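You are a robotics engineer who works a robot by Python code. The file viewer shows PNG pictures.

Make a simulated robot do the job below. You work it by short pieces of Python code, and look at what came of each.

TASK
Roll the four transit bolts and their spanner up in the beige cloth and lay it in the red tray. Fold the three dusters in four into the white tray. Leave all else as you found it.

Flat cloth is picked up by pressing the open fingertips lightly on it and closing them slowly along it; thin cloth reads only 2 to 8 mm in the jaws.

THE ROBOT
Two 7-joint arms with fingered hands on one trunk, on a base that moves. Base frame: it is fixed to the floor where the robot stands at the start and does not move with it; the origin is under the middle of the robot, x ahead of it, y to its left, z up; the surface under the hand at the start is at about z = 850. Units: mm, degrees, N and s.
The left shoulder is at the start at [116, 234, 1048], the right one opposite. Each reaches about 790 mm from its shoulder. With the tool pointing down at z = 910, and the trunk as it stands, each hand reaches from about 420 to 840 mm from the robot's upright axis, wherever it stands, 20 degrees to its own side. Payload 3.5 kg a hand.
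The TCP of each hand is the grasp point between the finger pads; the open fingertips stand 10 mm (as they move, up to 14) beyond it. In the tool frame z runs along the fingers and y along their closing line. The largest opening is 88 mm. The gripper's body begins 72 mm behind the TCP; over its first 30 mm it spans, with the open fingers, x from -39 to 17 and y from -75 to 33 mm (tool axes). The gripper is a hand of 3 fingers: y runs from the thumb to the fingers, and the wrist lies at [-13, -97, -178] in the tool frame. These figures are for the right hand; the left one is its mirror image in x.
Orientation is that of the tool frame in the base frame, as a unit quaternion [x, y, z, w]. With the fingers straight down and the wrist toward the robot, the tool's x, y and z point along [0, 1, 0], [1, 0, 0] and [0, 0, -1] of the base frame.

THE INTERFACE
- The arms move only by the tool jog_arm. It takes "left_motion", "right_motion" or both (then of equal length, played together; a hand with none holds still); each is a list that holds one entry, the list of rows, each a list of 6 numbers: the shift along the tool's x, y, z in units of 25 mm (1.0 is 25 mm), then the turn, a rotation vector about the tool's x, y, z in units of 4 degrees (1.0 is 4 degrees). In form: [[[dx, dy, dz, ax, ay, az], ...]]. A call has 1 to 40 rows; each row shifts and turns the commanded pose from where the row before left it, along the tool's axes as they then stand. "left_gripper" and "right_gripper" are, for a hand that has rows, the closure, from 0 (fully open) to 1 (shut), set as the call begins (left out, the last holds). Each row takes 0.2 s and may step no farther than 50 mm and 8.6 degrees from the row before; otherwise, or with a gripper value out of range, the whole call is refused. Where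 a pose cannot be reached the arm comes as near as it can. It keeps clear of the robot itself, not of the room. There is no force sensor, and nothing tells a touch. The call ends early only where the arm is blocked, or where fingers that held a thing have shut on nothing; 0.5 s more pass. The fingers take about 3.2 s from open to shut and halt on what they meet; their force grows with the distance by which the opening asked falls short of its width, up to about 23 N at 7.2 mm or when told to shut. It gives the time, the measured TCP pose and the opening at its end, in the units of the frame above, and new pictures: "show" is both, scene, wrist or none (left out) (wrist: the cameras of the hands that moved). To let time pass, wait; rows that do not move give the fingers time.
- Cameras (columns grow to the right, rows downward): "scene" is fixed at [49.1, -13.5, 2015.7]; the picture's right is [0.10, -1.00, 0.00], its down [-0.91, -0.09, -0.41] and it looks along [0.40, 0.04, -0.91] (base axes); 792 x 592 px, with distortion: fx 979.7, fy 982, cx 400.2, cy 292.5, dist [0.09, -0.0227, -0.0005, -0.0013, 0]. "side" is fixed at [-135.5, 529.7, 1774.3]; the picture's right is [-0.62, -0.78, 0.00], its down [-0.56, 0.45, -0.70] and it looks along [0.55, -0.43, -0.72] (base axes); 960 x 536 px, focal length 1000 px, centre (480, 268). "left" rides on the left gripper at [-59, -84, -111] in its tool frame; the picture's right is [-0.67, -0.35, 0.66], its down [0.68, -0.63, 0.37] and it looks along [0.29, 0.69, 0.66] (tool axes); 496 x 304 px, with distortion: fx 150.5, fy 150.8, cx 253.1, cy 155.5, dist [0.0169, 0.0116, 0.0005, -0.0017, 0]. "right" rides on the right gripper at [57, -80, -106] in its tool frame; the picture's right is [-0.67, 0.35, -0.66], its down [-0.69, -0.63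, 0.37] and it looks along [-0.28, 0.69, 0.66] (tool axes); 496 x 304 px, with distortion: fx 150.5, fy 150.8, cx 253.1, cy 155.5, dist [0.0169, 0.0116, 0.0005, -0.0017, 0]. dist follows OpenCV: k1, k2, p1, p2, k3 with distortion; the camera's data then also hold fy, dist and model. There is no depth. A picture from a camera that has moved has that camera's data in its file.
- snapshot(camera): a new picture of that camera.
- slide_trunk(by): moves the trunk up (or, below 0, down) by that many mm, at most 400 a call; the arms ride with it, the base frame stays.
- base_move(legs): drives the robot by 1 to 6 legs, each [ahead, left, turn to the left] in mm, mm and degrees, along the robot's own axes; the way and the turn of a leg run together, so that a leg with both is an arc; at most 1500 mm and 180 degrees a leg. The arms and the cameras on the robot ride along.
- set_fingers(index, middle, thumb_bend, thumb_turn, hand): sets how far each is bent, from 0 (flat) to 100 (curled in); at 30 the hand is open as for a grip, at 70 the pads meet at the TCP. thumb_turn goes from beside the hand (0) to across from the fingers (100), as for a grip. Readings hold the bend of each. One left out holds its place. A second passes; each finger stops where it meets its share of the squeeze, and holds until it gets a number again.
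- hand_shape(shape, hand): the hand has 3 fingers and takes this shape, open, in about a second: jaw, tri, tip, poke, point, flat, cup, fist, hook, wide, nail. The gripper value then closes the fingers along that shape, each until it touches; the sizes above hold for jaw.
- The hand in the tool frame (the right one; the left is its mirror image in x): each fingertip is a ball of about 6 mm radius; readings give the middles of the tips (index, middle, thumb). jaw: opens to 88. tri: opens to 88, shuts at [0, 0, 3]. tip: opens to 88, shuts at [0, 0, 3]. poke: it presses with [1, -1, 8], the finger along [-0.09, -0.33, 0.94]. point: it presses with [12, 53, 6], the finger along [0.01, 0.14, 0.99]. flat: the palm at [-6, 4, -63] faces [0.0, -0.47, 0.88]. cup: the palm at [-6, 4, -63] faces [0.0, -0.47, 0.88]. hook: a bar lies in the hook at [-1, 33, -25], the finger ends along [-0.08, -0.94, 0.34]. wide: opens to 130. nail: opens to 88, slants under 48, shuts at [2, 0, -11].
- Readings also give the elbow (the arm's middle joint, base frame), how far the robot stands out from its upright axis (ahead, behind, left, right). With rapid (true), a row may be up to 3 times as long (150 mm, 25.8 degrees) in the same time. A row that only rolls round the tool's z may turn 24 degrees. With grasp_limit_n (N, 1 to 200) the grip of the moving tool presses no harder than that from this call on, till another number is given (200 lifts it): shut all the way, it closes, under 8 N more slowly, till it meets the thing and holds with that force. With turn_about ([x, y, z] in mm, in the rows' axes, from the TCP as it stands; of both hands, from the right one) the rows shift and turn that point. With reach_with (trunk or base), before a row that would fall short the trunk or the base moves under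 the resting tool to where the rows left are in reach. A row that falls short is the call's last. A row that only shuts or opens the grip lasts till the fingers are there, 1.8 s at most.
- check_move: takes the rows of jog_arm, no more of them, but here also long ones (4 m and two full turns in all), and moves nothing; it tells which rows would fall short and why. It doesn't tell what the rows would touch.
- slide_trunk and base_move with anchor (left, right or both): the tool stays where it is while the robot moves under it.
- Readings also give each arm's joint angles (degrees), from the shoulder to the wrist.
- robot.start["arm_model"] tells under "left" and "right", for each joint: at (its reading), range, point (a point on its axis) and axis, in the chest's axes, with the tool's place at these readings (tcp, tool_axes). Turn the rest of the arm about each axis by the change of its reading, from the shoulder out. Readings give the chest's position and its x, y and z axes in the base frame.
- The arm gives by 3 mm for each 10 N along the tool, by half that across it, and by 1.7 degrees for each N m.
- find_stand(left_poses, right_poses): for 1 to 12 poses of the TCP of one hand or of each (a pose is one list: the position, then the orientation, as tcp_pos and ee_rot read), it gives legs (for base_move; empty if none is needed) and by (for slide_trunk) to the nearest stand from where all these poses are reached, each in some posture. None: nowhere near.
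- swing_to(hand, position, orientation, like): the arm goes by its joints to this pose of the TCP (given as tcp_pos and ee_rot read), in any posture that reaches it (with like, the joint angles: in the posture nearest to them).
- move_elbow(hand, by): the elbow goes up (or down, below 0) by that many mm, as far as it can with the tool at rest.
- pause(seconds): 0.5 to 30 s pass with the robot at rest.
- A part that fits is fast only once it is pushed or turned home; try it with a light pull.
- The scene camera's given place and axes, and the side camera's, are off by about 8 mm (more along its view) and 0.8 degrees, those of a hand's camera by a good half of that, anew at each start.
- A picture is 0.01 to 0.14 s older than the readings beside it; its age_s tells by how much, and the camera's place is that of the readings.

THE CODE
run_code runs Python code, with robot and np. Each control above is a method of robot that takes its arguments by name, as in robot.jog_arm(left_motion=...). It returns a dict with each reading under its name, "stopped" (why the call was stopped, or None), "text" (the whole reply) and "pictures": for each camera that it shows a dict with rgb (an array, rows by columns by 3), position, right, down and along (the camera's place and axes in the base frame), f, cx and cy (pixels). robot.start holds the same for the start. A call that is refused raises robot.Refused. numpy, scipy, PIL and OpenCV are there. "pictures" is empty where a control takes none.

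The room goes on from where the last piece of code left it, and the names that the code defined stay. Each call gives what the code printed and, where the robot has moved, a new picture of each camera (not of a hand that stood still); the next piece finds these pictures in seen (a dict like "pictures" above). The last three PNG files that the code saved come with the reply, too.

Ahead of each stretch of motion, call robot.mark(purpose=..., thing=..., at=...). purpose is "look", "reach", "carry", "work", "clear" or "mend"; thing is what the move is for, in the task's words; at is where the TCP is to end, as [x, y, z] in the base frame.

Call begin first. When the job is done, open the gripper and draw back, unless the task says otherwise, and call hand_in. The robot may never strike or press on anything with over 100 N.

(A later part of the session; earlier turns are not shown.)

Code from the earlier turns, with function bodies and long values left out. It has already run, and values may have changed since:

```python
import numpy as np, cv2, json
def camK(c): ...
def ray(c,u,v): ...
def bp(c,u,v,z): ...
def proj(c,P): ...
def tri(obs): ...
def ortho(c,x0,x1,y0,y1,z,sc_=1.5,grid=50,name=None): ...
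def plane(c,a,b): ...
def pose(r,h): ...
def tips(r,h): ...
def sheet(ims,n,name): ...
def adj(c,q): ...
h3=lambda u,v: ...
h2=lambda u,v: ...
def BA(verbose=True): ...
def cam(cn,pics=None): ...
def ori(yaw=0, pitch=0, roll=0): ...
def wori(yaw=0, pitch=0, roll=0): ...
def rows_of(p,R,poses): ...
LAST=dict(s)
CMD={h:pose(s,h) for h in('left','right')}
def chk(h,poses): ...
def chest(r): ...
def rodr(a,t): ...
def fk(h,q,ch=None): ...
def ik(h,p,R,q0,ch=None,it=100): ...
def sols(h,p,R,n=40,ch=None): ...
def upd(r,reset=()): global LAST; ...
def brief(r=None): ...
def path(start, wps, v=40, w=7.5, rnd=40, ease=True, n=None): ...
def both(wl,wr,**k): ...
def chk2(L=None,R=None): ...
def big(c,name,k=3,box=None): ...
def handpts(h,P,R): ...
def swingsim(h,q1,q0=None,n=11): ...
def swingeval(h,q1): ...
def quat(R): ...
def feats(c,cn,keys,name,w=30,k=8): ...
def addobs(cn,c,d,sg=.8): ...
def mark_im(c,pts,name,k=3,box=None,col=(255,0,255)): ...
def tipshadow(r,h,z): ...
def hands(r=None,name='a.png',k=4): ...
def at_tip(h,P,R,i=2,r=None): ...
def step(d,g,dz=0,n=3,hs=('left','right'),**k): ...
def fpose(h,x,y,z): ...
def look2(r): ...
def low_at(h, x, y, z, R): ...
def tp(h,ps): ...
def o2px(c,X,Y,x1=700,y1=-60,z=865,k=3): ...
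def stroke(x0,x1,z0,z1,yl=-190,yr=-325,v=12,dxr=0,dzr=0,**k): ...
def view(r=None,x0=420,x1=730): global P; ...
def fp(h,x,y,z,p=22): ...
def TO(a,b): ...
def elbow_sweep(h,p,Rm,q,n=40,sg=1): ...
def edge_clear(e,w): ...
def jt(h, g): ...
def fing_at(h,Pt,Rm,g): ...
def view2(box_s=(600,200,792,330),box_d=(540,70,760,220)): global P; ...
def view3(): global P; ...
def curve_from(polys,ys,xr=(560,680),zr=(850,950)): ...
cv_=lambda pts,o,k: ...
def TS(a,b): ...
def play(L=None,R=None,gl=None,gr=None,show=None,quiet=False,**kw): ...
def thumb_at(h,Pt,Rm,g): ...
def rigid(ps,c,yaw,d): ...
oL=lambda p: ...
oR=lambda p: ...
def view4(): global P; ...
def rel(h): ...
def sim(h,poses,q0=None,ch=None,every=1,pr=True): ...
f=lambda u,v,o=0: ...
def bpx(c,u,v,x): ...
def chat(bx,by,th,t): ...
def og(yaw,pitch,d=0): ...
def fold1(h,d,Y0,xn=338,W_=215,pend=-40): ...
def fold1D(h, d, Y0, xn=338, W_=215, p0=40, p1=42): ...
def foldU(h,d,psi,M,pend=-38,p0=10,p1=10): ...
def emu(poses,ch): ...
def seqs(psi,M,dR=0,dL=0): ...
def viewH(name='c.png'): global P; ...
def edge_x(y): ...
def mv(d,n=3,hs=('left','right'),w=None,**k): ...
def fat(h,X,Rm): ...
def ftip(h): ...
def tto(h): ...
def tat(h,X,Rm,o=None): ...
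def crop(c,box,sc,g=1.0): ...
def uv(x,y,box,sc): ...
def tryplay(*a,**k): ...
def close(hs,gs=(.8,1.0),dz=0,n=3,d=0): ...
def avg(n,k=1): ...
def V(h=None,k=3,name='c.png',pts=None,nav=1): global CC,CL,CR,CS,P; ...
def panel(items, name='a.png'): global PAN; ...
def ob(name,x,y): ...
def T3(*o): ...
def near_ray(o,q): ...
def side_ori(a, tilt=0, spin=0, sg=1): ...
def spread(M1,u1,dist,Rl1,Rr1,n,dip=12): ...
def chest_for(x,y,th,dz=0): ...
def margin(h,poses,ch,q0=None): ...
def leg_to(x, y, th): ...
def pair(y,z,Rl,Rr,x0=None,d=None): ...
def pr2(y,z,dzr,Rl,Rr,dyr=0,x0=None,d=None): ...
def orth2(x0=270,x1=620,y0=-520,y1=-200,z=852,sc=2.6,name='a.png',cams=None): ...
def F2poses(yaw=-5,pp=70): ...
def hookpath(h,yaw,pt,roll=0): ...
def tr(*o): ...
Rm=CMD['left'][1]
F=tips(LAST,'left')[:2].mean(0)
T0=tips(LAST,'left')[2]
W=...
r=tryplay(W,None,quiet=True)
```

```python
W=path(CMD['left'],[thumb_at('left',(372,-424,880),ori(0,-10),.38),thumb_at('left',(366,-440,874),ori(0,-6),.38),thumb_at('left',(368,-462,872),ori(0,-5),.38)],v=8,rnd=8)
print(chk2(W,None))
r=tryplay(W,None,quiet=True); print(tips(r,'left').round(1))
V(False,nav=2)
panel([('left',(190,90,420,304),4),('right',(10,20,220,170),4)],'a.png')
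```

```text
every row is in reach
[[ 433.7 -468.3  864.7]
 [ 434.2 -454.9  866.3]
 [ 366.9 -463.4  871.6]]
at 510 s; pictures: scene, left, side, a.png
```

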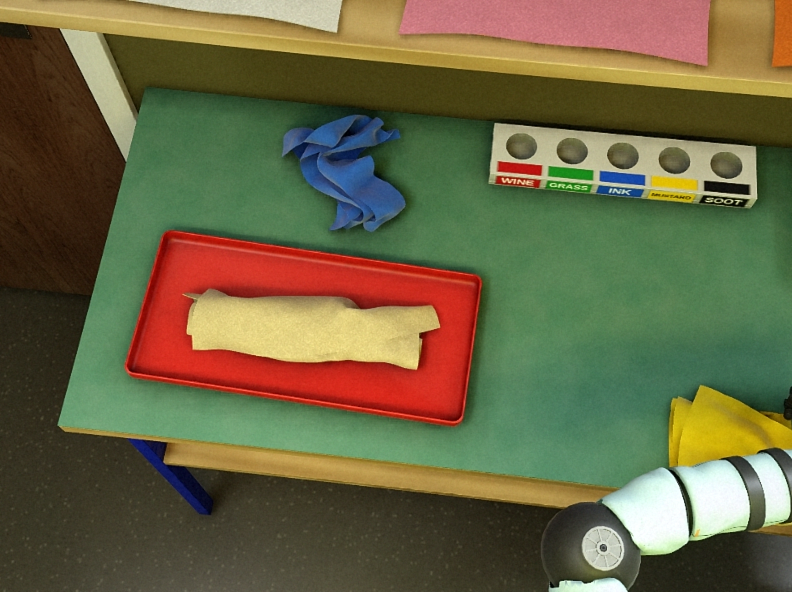

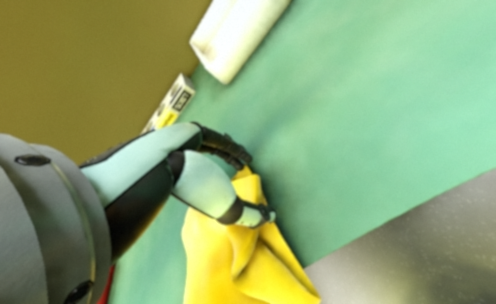

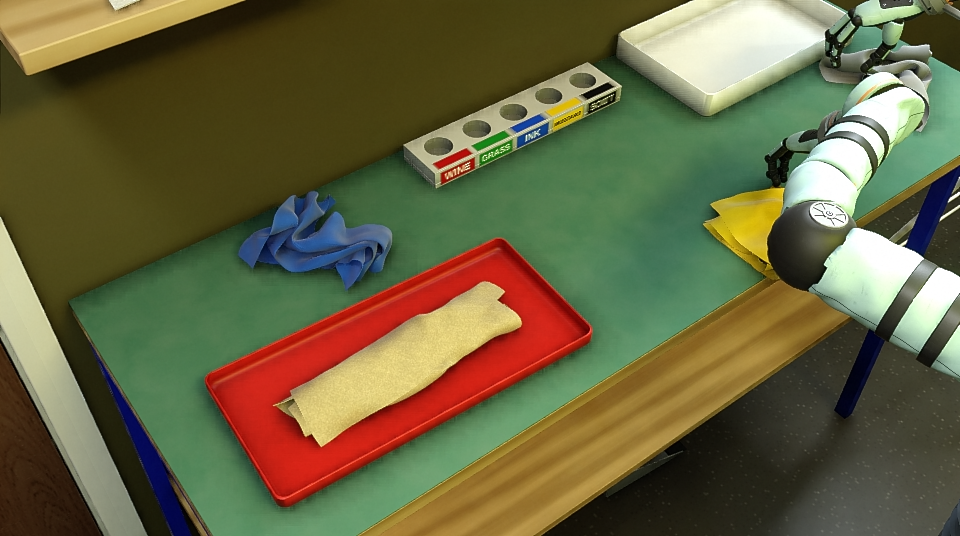

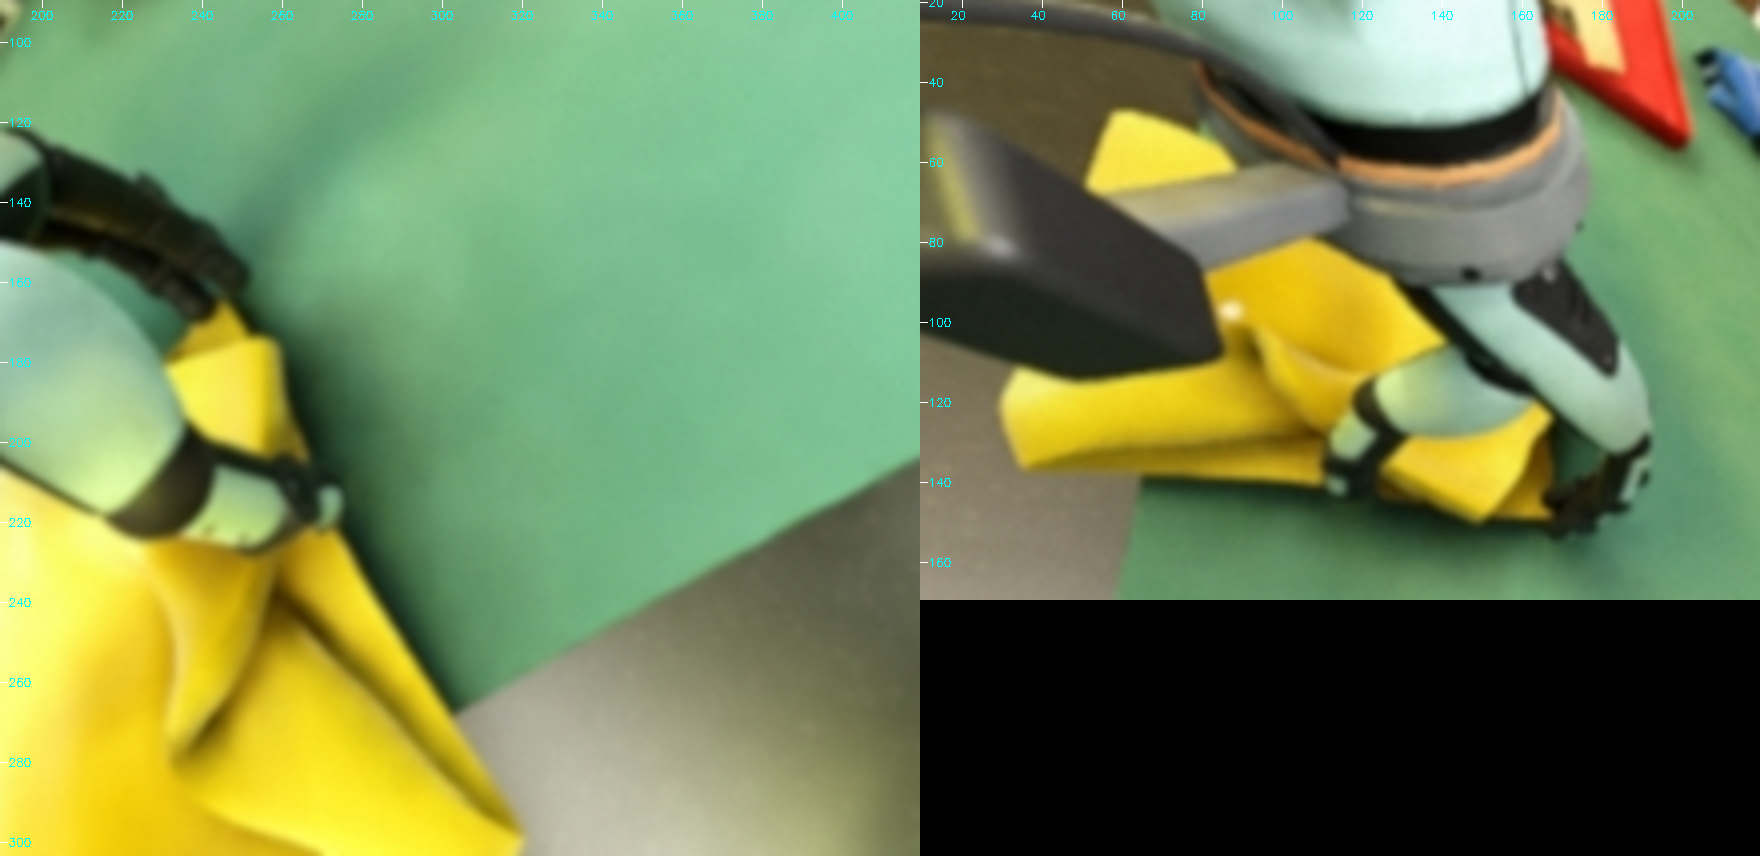

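```python
tr(('left',256,176),('right',150,149))
tr(('left',232,278),('right',93,101))
robot.mark(purpose='clear',thing='yellow duster',at=[450,-450,915])
W=path(CMD['left'],[(np.array([405,-466,890.]),ori(0,-12)),(np.array([445,-452,912.]),ori(0,-35))],v=16,rnd=15)
print(chk2(W,None))
r=tryplay(W,None,gl=.62,quiet=True); print(tips(r,'left').round(1))
V(False,nav=2)
panel([('left',(190,90,420,304),4),('right',(10,20,220,170),4)],'a.png')
orth2(270,520,-500,-270,856,3.5,'b.png')
```

```text
[ 404.1 -471.2  871.6] [0.5 0.5]
[ 344.2 -418.5  885.4] [1.1 1.1]
every row is in reach
[[ 461.5 -458.6  895.9]
 [ 461.7 -445.3  897. ]
 [ 425.5 -454.2  923.5]]
at 512 s; pictures: scene, left, side, a.png, b.png
```

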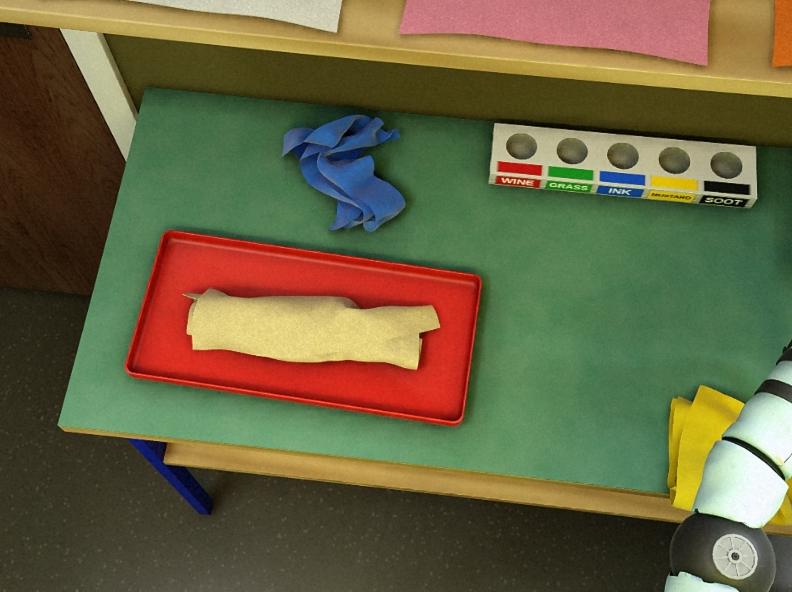

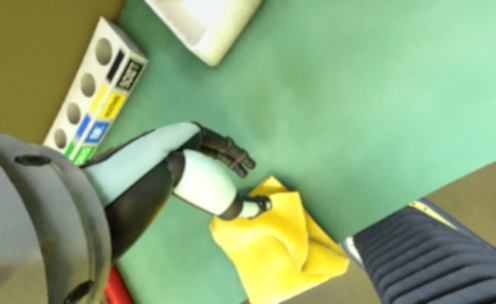

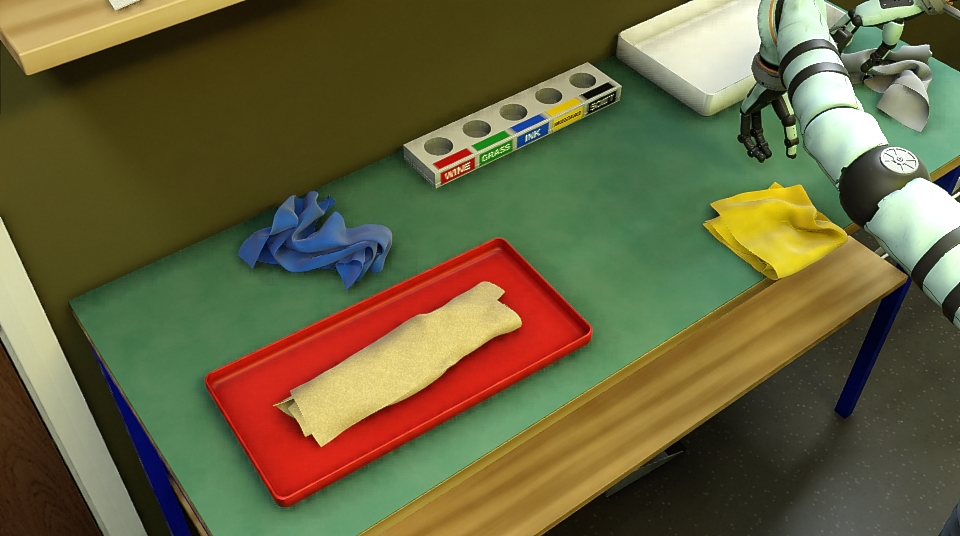

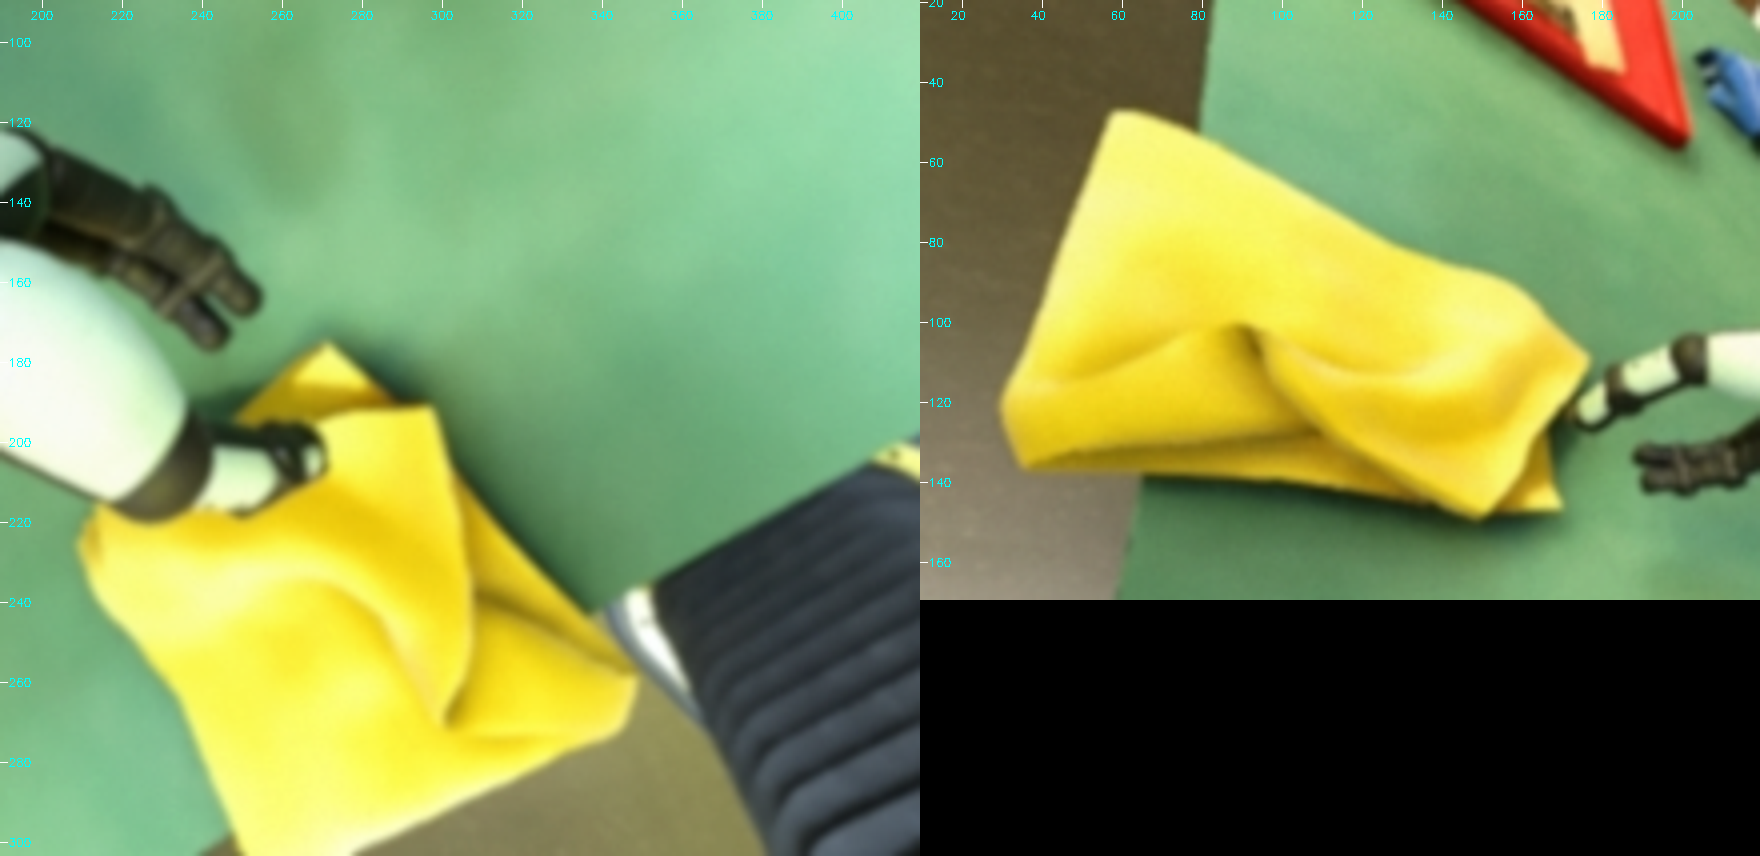

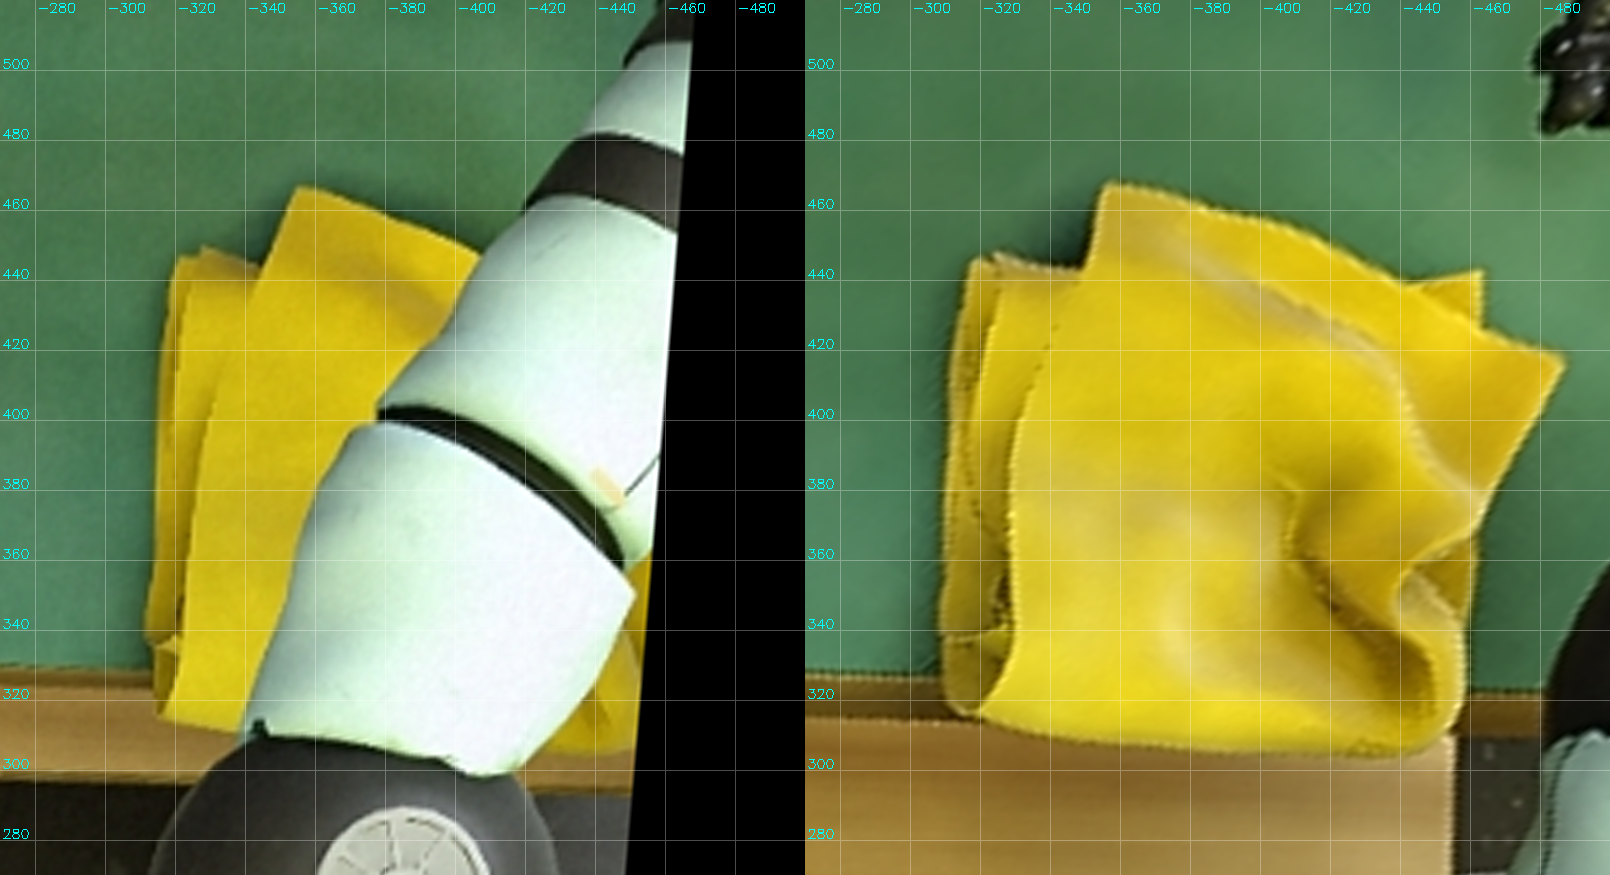

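```python
V(False,nav=4)
panel([('side',(690,170,860,290),6),('right',(110,80,200,170),8)],'a.png')
def epi(c1,pts1,c2,poly2):
    # for points of c1, depth where the ray meets a polyline in c2
    from scipy.spatial import cKDTree
    poly=np.concatenate([np.linspace(poly2[i],poly2[i+1],40) for i in range(len(poly2)-1)]); t=cKDTree(poly)
    out=[]
    for u,v in pts1:
        Xs=np.array([bp(c1,u,v,z) for z in np.arange(845,930,.5)]); d,_=t.query(proj(c2,Xs)); i=d.argmin(); out.append(Xs[i]); print((u,v),Xs[i].round(1),round(d[i],1))
    return out
tr(('left',297.5,191),('right',149,149))
tr(('left',272,175),('right',169.5,147))
```

```text
[ 405.  -469.7  866.2] [1. 1.]
[ 438.3 -457.7  860.1] [1.4 1.4]
at 512 s; pictures: a.png
```

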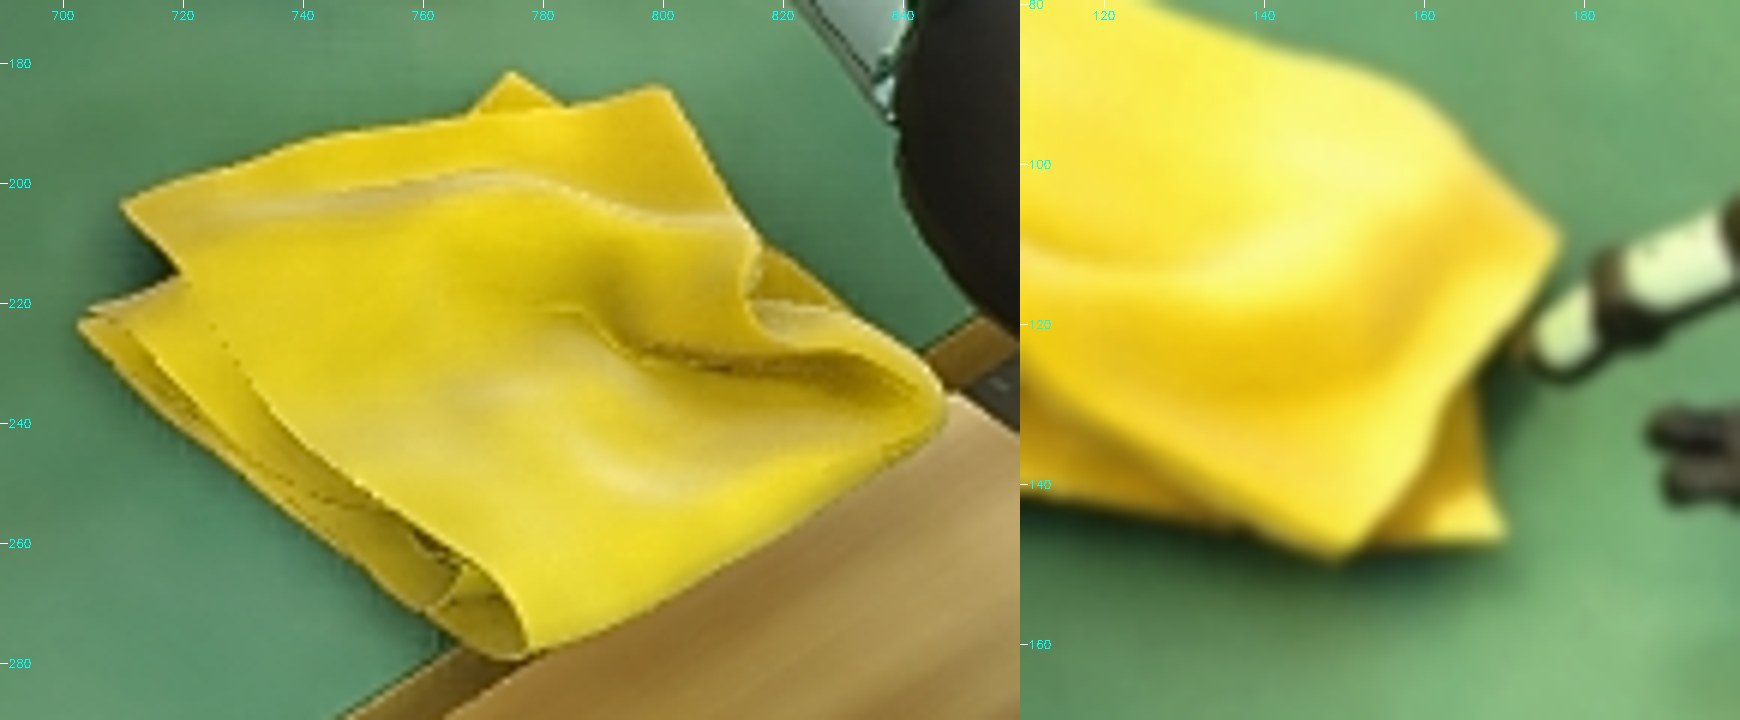

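```python
gp=.45; Rp=ori(15,62); yc=-383
WL=[(np.array([450,-400,960.]),ori(-5,-25)),(np.array([430,-230,1010.]),ori(-35,15))]
WR=[(np.array([340,-520,960.]),ori(30,40)),thumb_at('right',(272,yc-14,870),Rp,gp),thumb_at('right',(290,yc-8,832),Rp,gp)]
L,R=both(WL,WR,v=32,rnd=35)
print(len(L),chk2(L,R))
R2=path(R[-1],[thumb_at('right',(315,yc-3,835),Rp,gp),thumb_at('right',(318,yc-2,859),Rp,gp),thumb_at('right',(345,yc,859),Rp,gp)],v=10,rnd=8)
print(chk2(L,R+R2))
```

```text
12 every row is in reach
every row is in reach
at 512 s; pictures: scene, side
```

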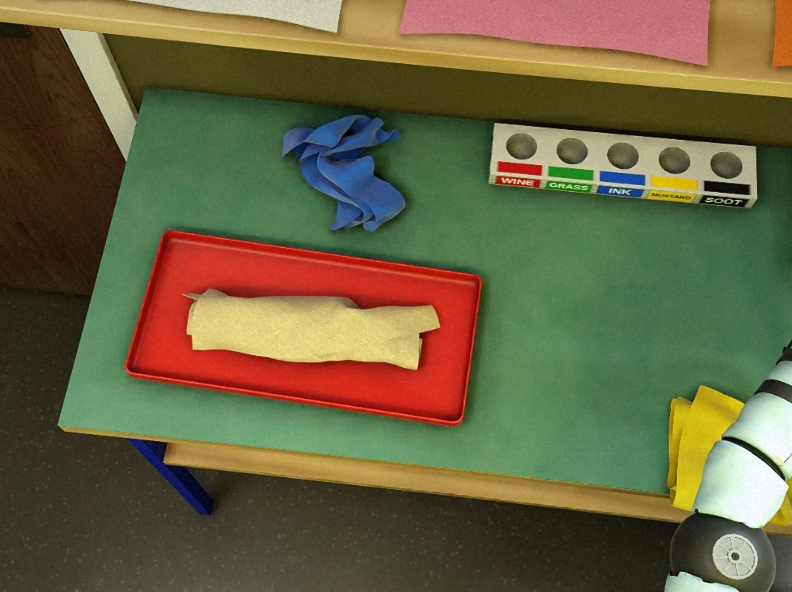

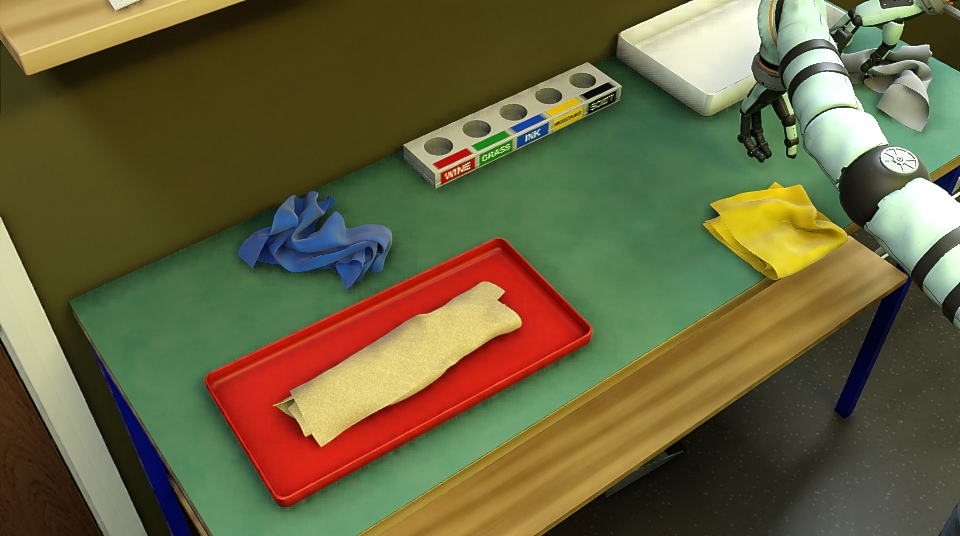

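```python
robot.mark(purpose='reach',thing='yellow duster',at=[350,-383,868])
R1=path(CMD['right'],WR+[thumb_at('right',(314,yc-3,836),Rp,gp)],v=30,rnd=25)
L1=path(CMD['left'],WL,v=32,rnd=35,n=len(R1))
r=tryplay(L1,R1,gl=.62,gr=gp); print(tips(r,'right').round(1))
V(None,nav=2)
```

```text
t 515.9 stopped None base [-185.8, -491.0, 3.5] chest [-129.4, -487.3, 1043.9]
  left [ 430.5 -232.  1009.3] err [ 0.5 -2.  -0.7] 0.2 w 32.8 q [80, 75, -39, 97, 110, -68, 21] el [88.0, -3.0, 1060.0]
  right [ 325.9 -384.3  863. ] err [ 0.3 -1.4 -0.8] 0.4 w 47.1 q [72, 22, -82, 112, -6, -114, 127] el [196.0, -729.0, 881.0]
[[ 341.1 -375.2  887.8]
 [ 344.5 -389.1  888.1]
 [ 313.4 -388.3  834.6]]
at 516 s; pictures: scene, right, left, side, c.png
```

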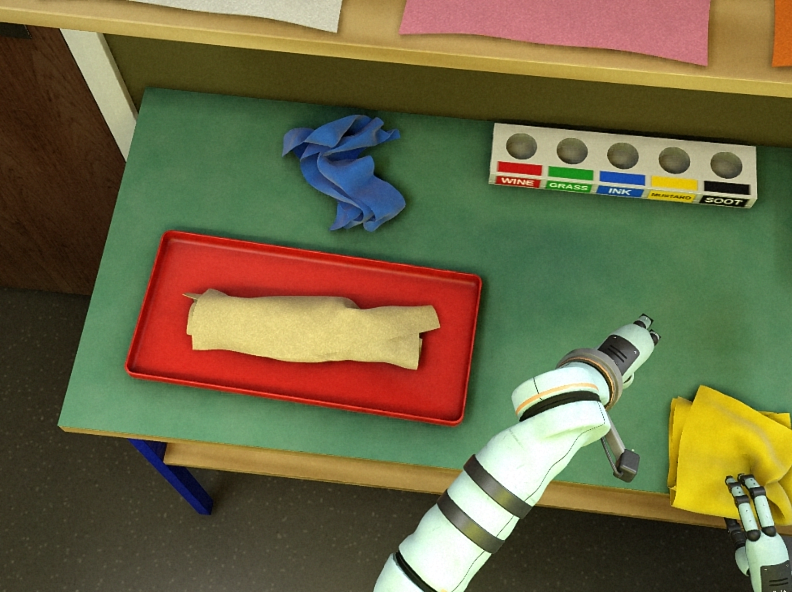

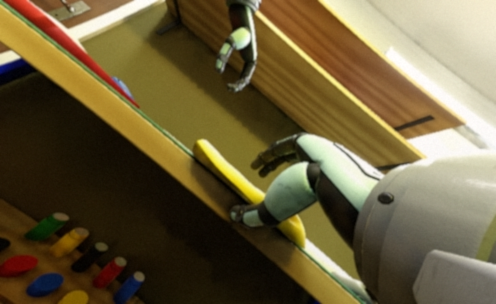

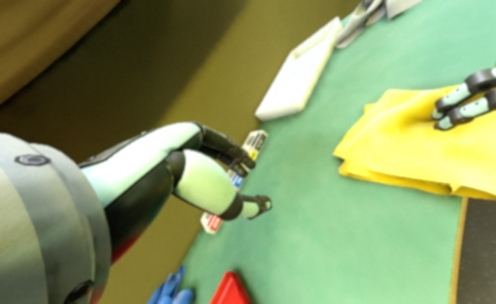

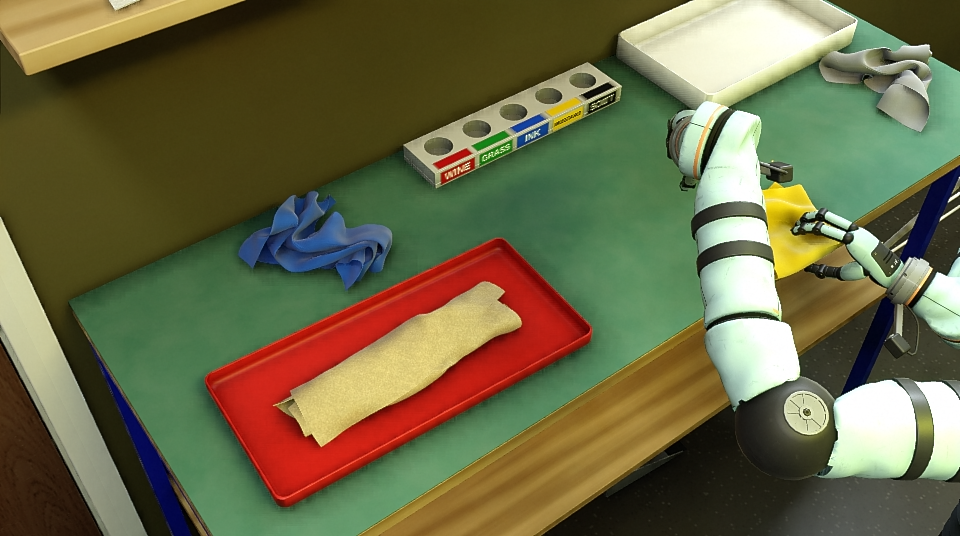

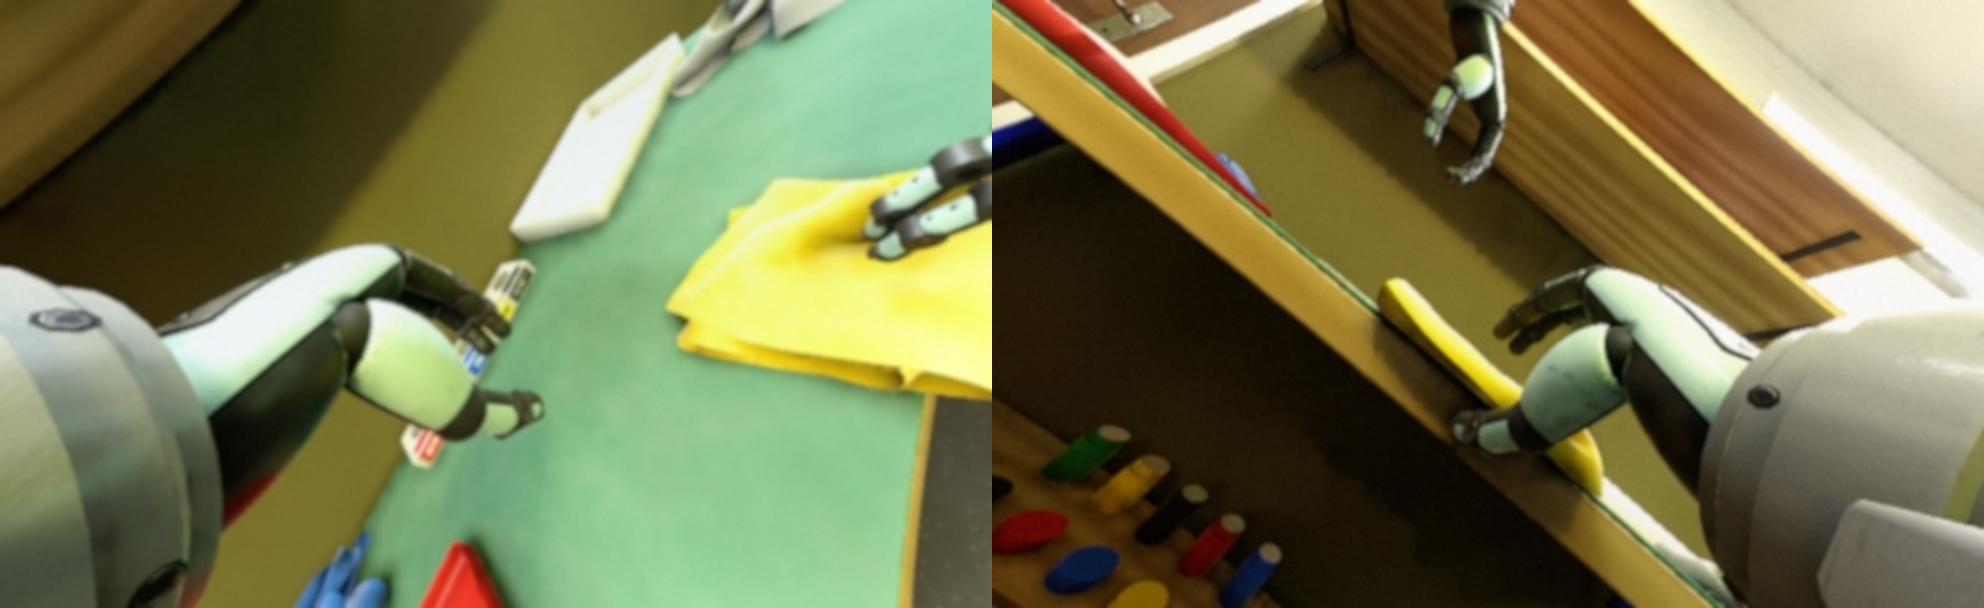

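```python
R2=path(CMD['right'],[thumb_at('right',(319,yc-1,845),Rp,gp),thumb_at('right',(321,yc-1,861),Rp,gp),thumb_at('right',(347,yc+1,861),Rp,gp)],v=9,rnd=6)
r=tryplay(None,R2,quiet=True); print(tips(r,'right').round(1))
V(False,nav=2)
panel([('left',(310,50,496,230),4),('right',(160,100,340,280),4)],'a.png')
orth2(270,520,-500,-270,856,3.5,'b.png')
```

```text
[[ 373.6 -371.2  913.8]
 [ 377.  -385.1  914.1]
 [ 345.9 -384.3  860.6]]
at 518 s; pictures: scene, right, side, a.png, b.png
```

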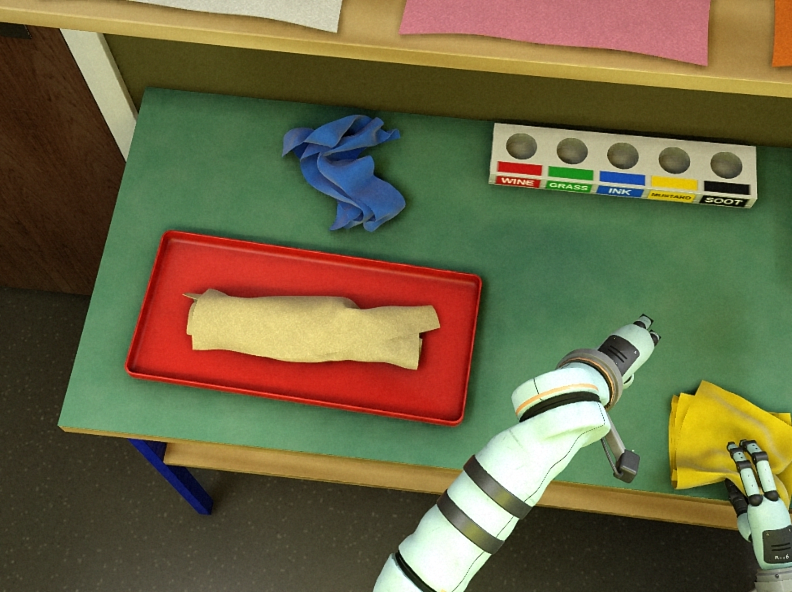

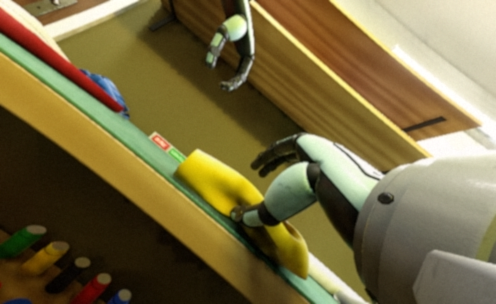

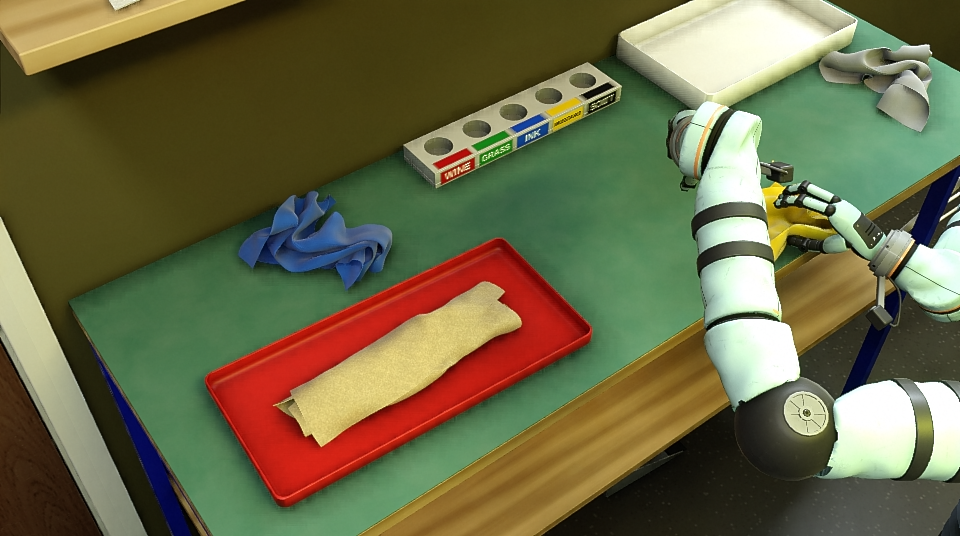

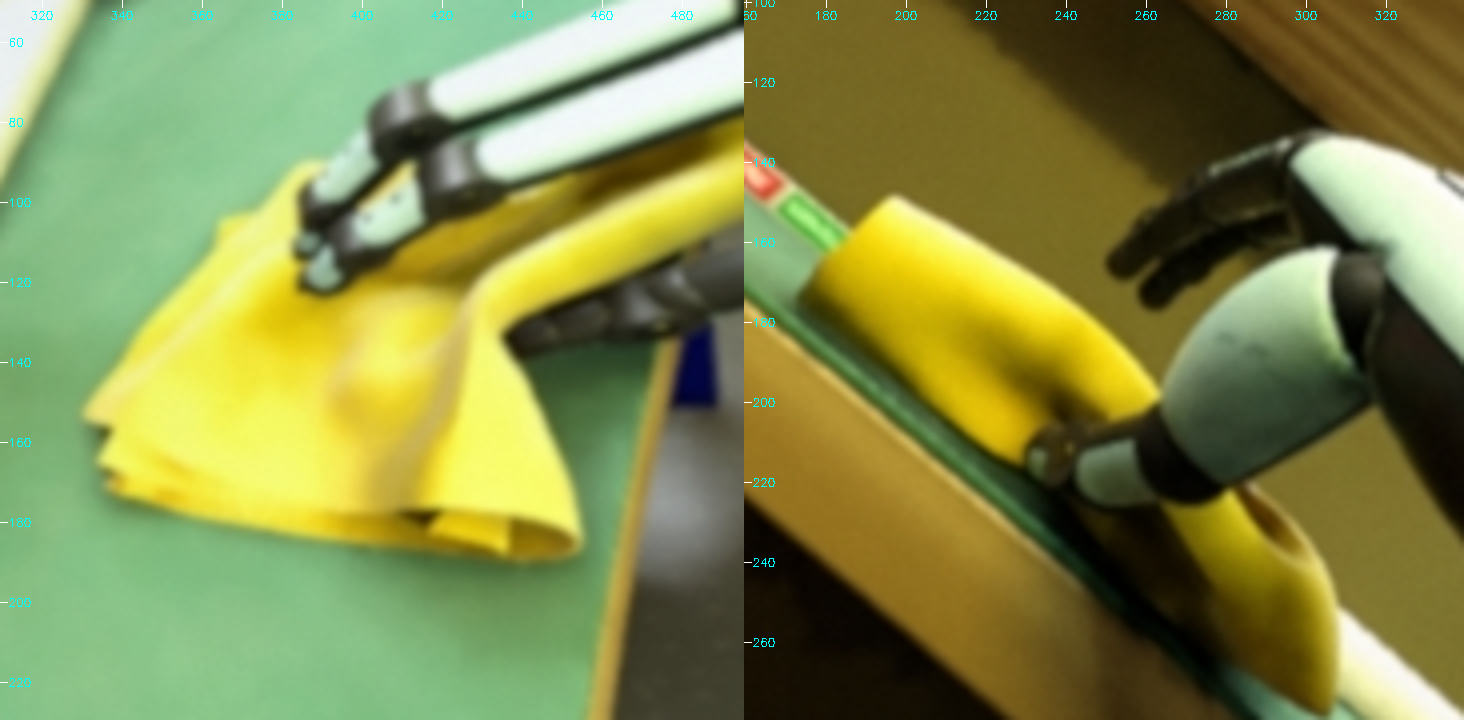

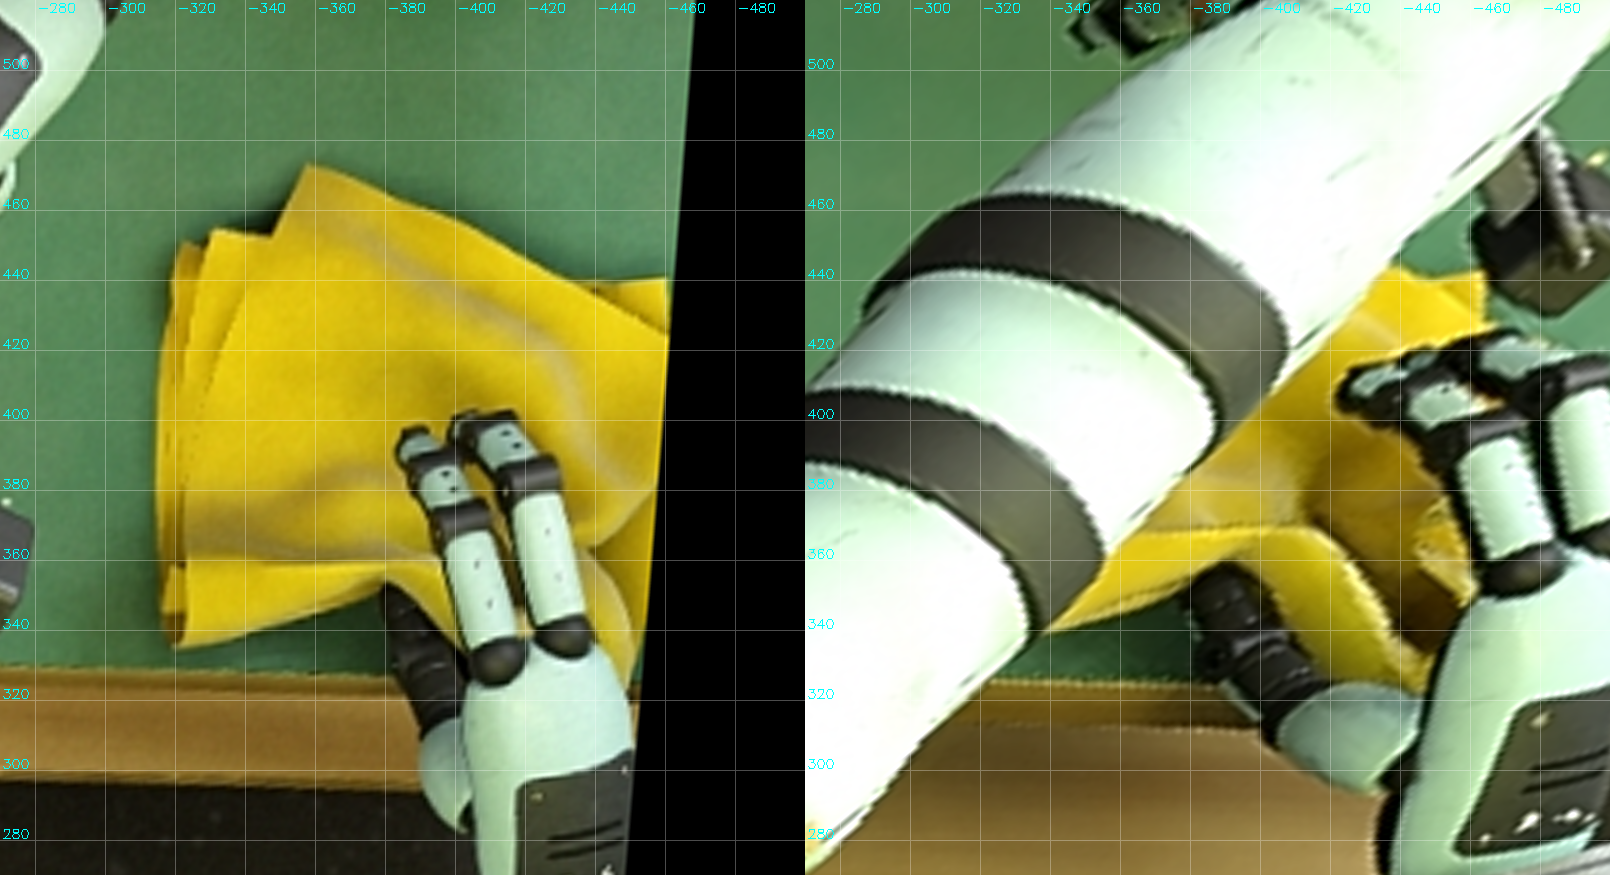

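```python
Rq=ori(8,24); Tt=np.array([347,-382,860.])
R2=[]
n=7
for i in range(n):
    u=(i+1)/n; R2.append(thumb_at('right',Tt,ori(15-7*u,62-38*u),gp+(.62-gp)*min(1,u*2)))
print(chk2(None,R2))
r=tryplay(None,R2,gr=.62,quiet=True); print(tips(r,'right').round(1))
V(False,nav=1); panel([('left',(310,50,496,230),4),('right',(160,100,340,280),4)],'b.png')
for g in (.8,1.0):
    g0=.62 if g==.8 else .8
    R2=[thumb_at('right',Tt+[2 if g==1 else 0,0,0],Rq,g0+(g-g0)*(i+1)/3) for i in range(3)]
    r=tryplay(None,R2,gr=g,quiet=True); print(r['right_gripper_width'],tips(r,'right').round(1))
V(False,nav=2)
panel([('left',(310,50,496,230),4),('right',(160,100,340,280),4)],'a.png')
```

```text
every row is in reach
[[ 387.9 -372.4  876. ]
 [ 389.  -385.2  877.4]
 [ 344.4 -383.6  858.8]]
18.7 [[ 370.9 -374.6  869.8]
 [ 376.5 -387.1  872.1]
 [ 348.3 -381.8  860.8]]
6.5 [[ 360.4 -376.3  865.1]
 [ 363.1 -390.8  866.1]
 [ 350.3 -381.8  862. ]]
at 522 s; pictures: scene, right, side, b.png, a.png
```

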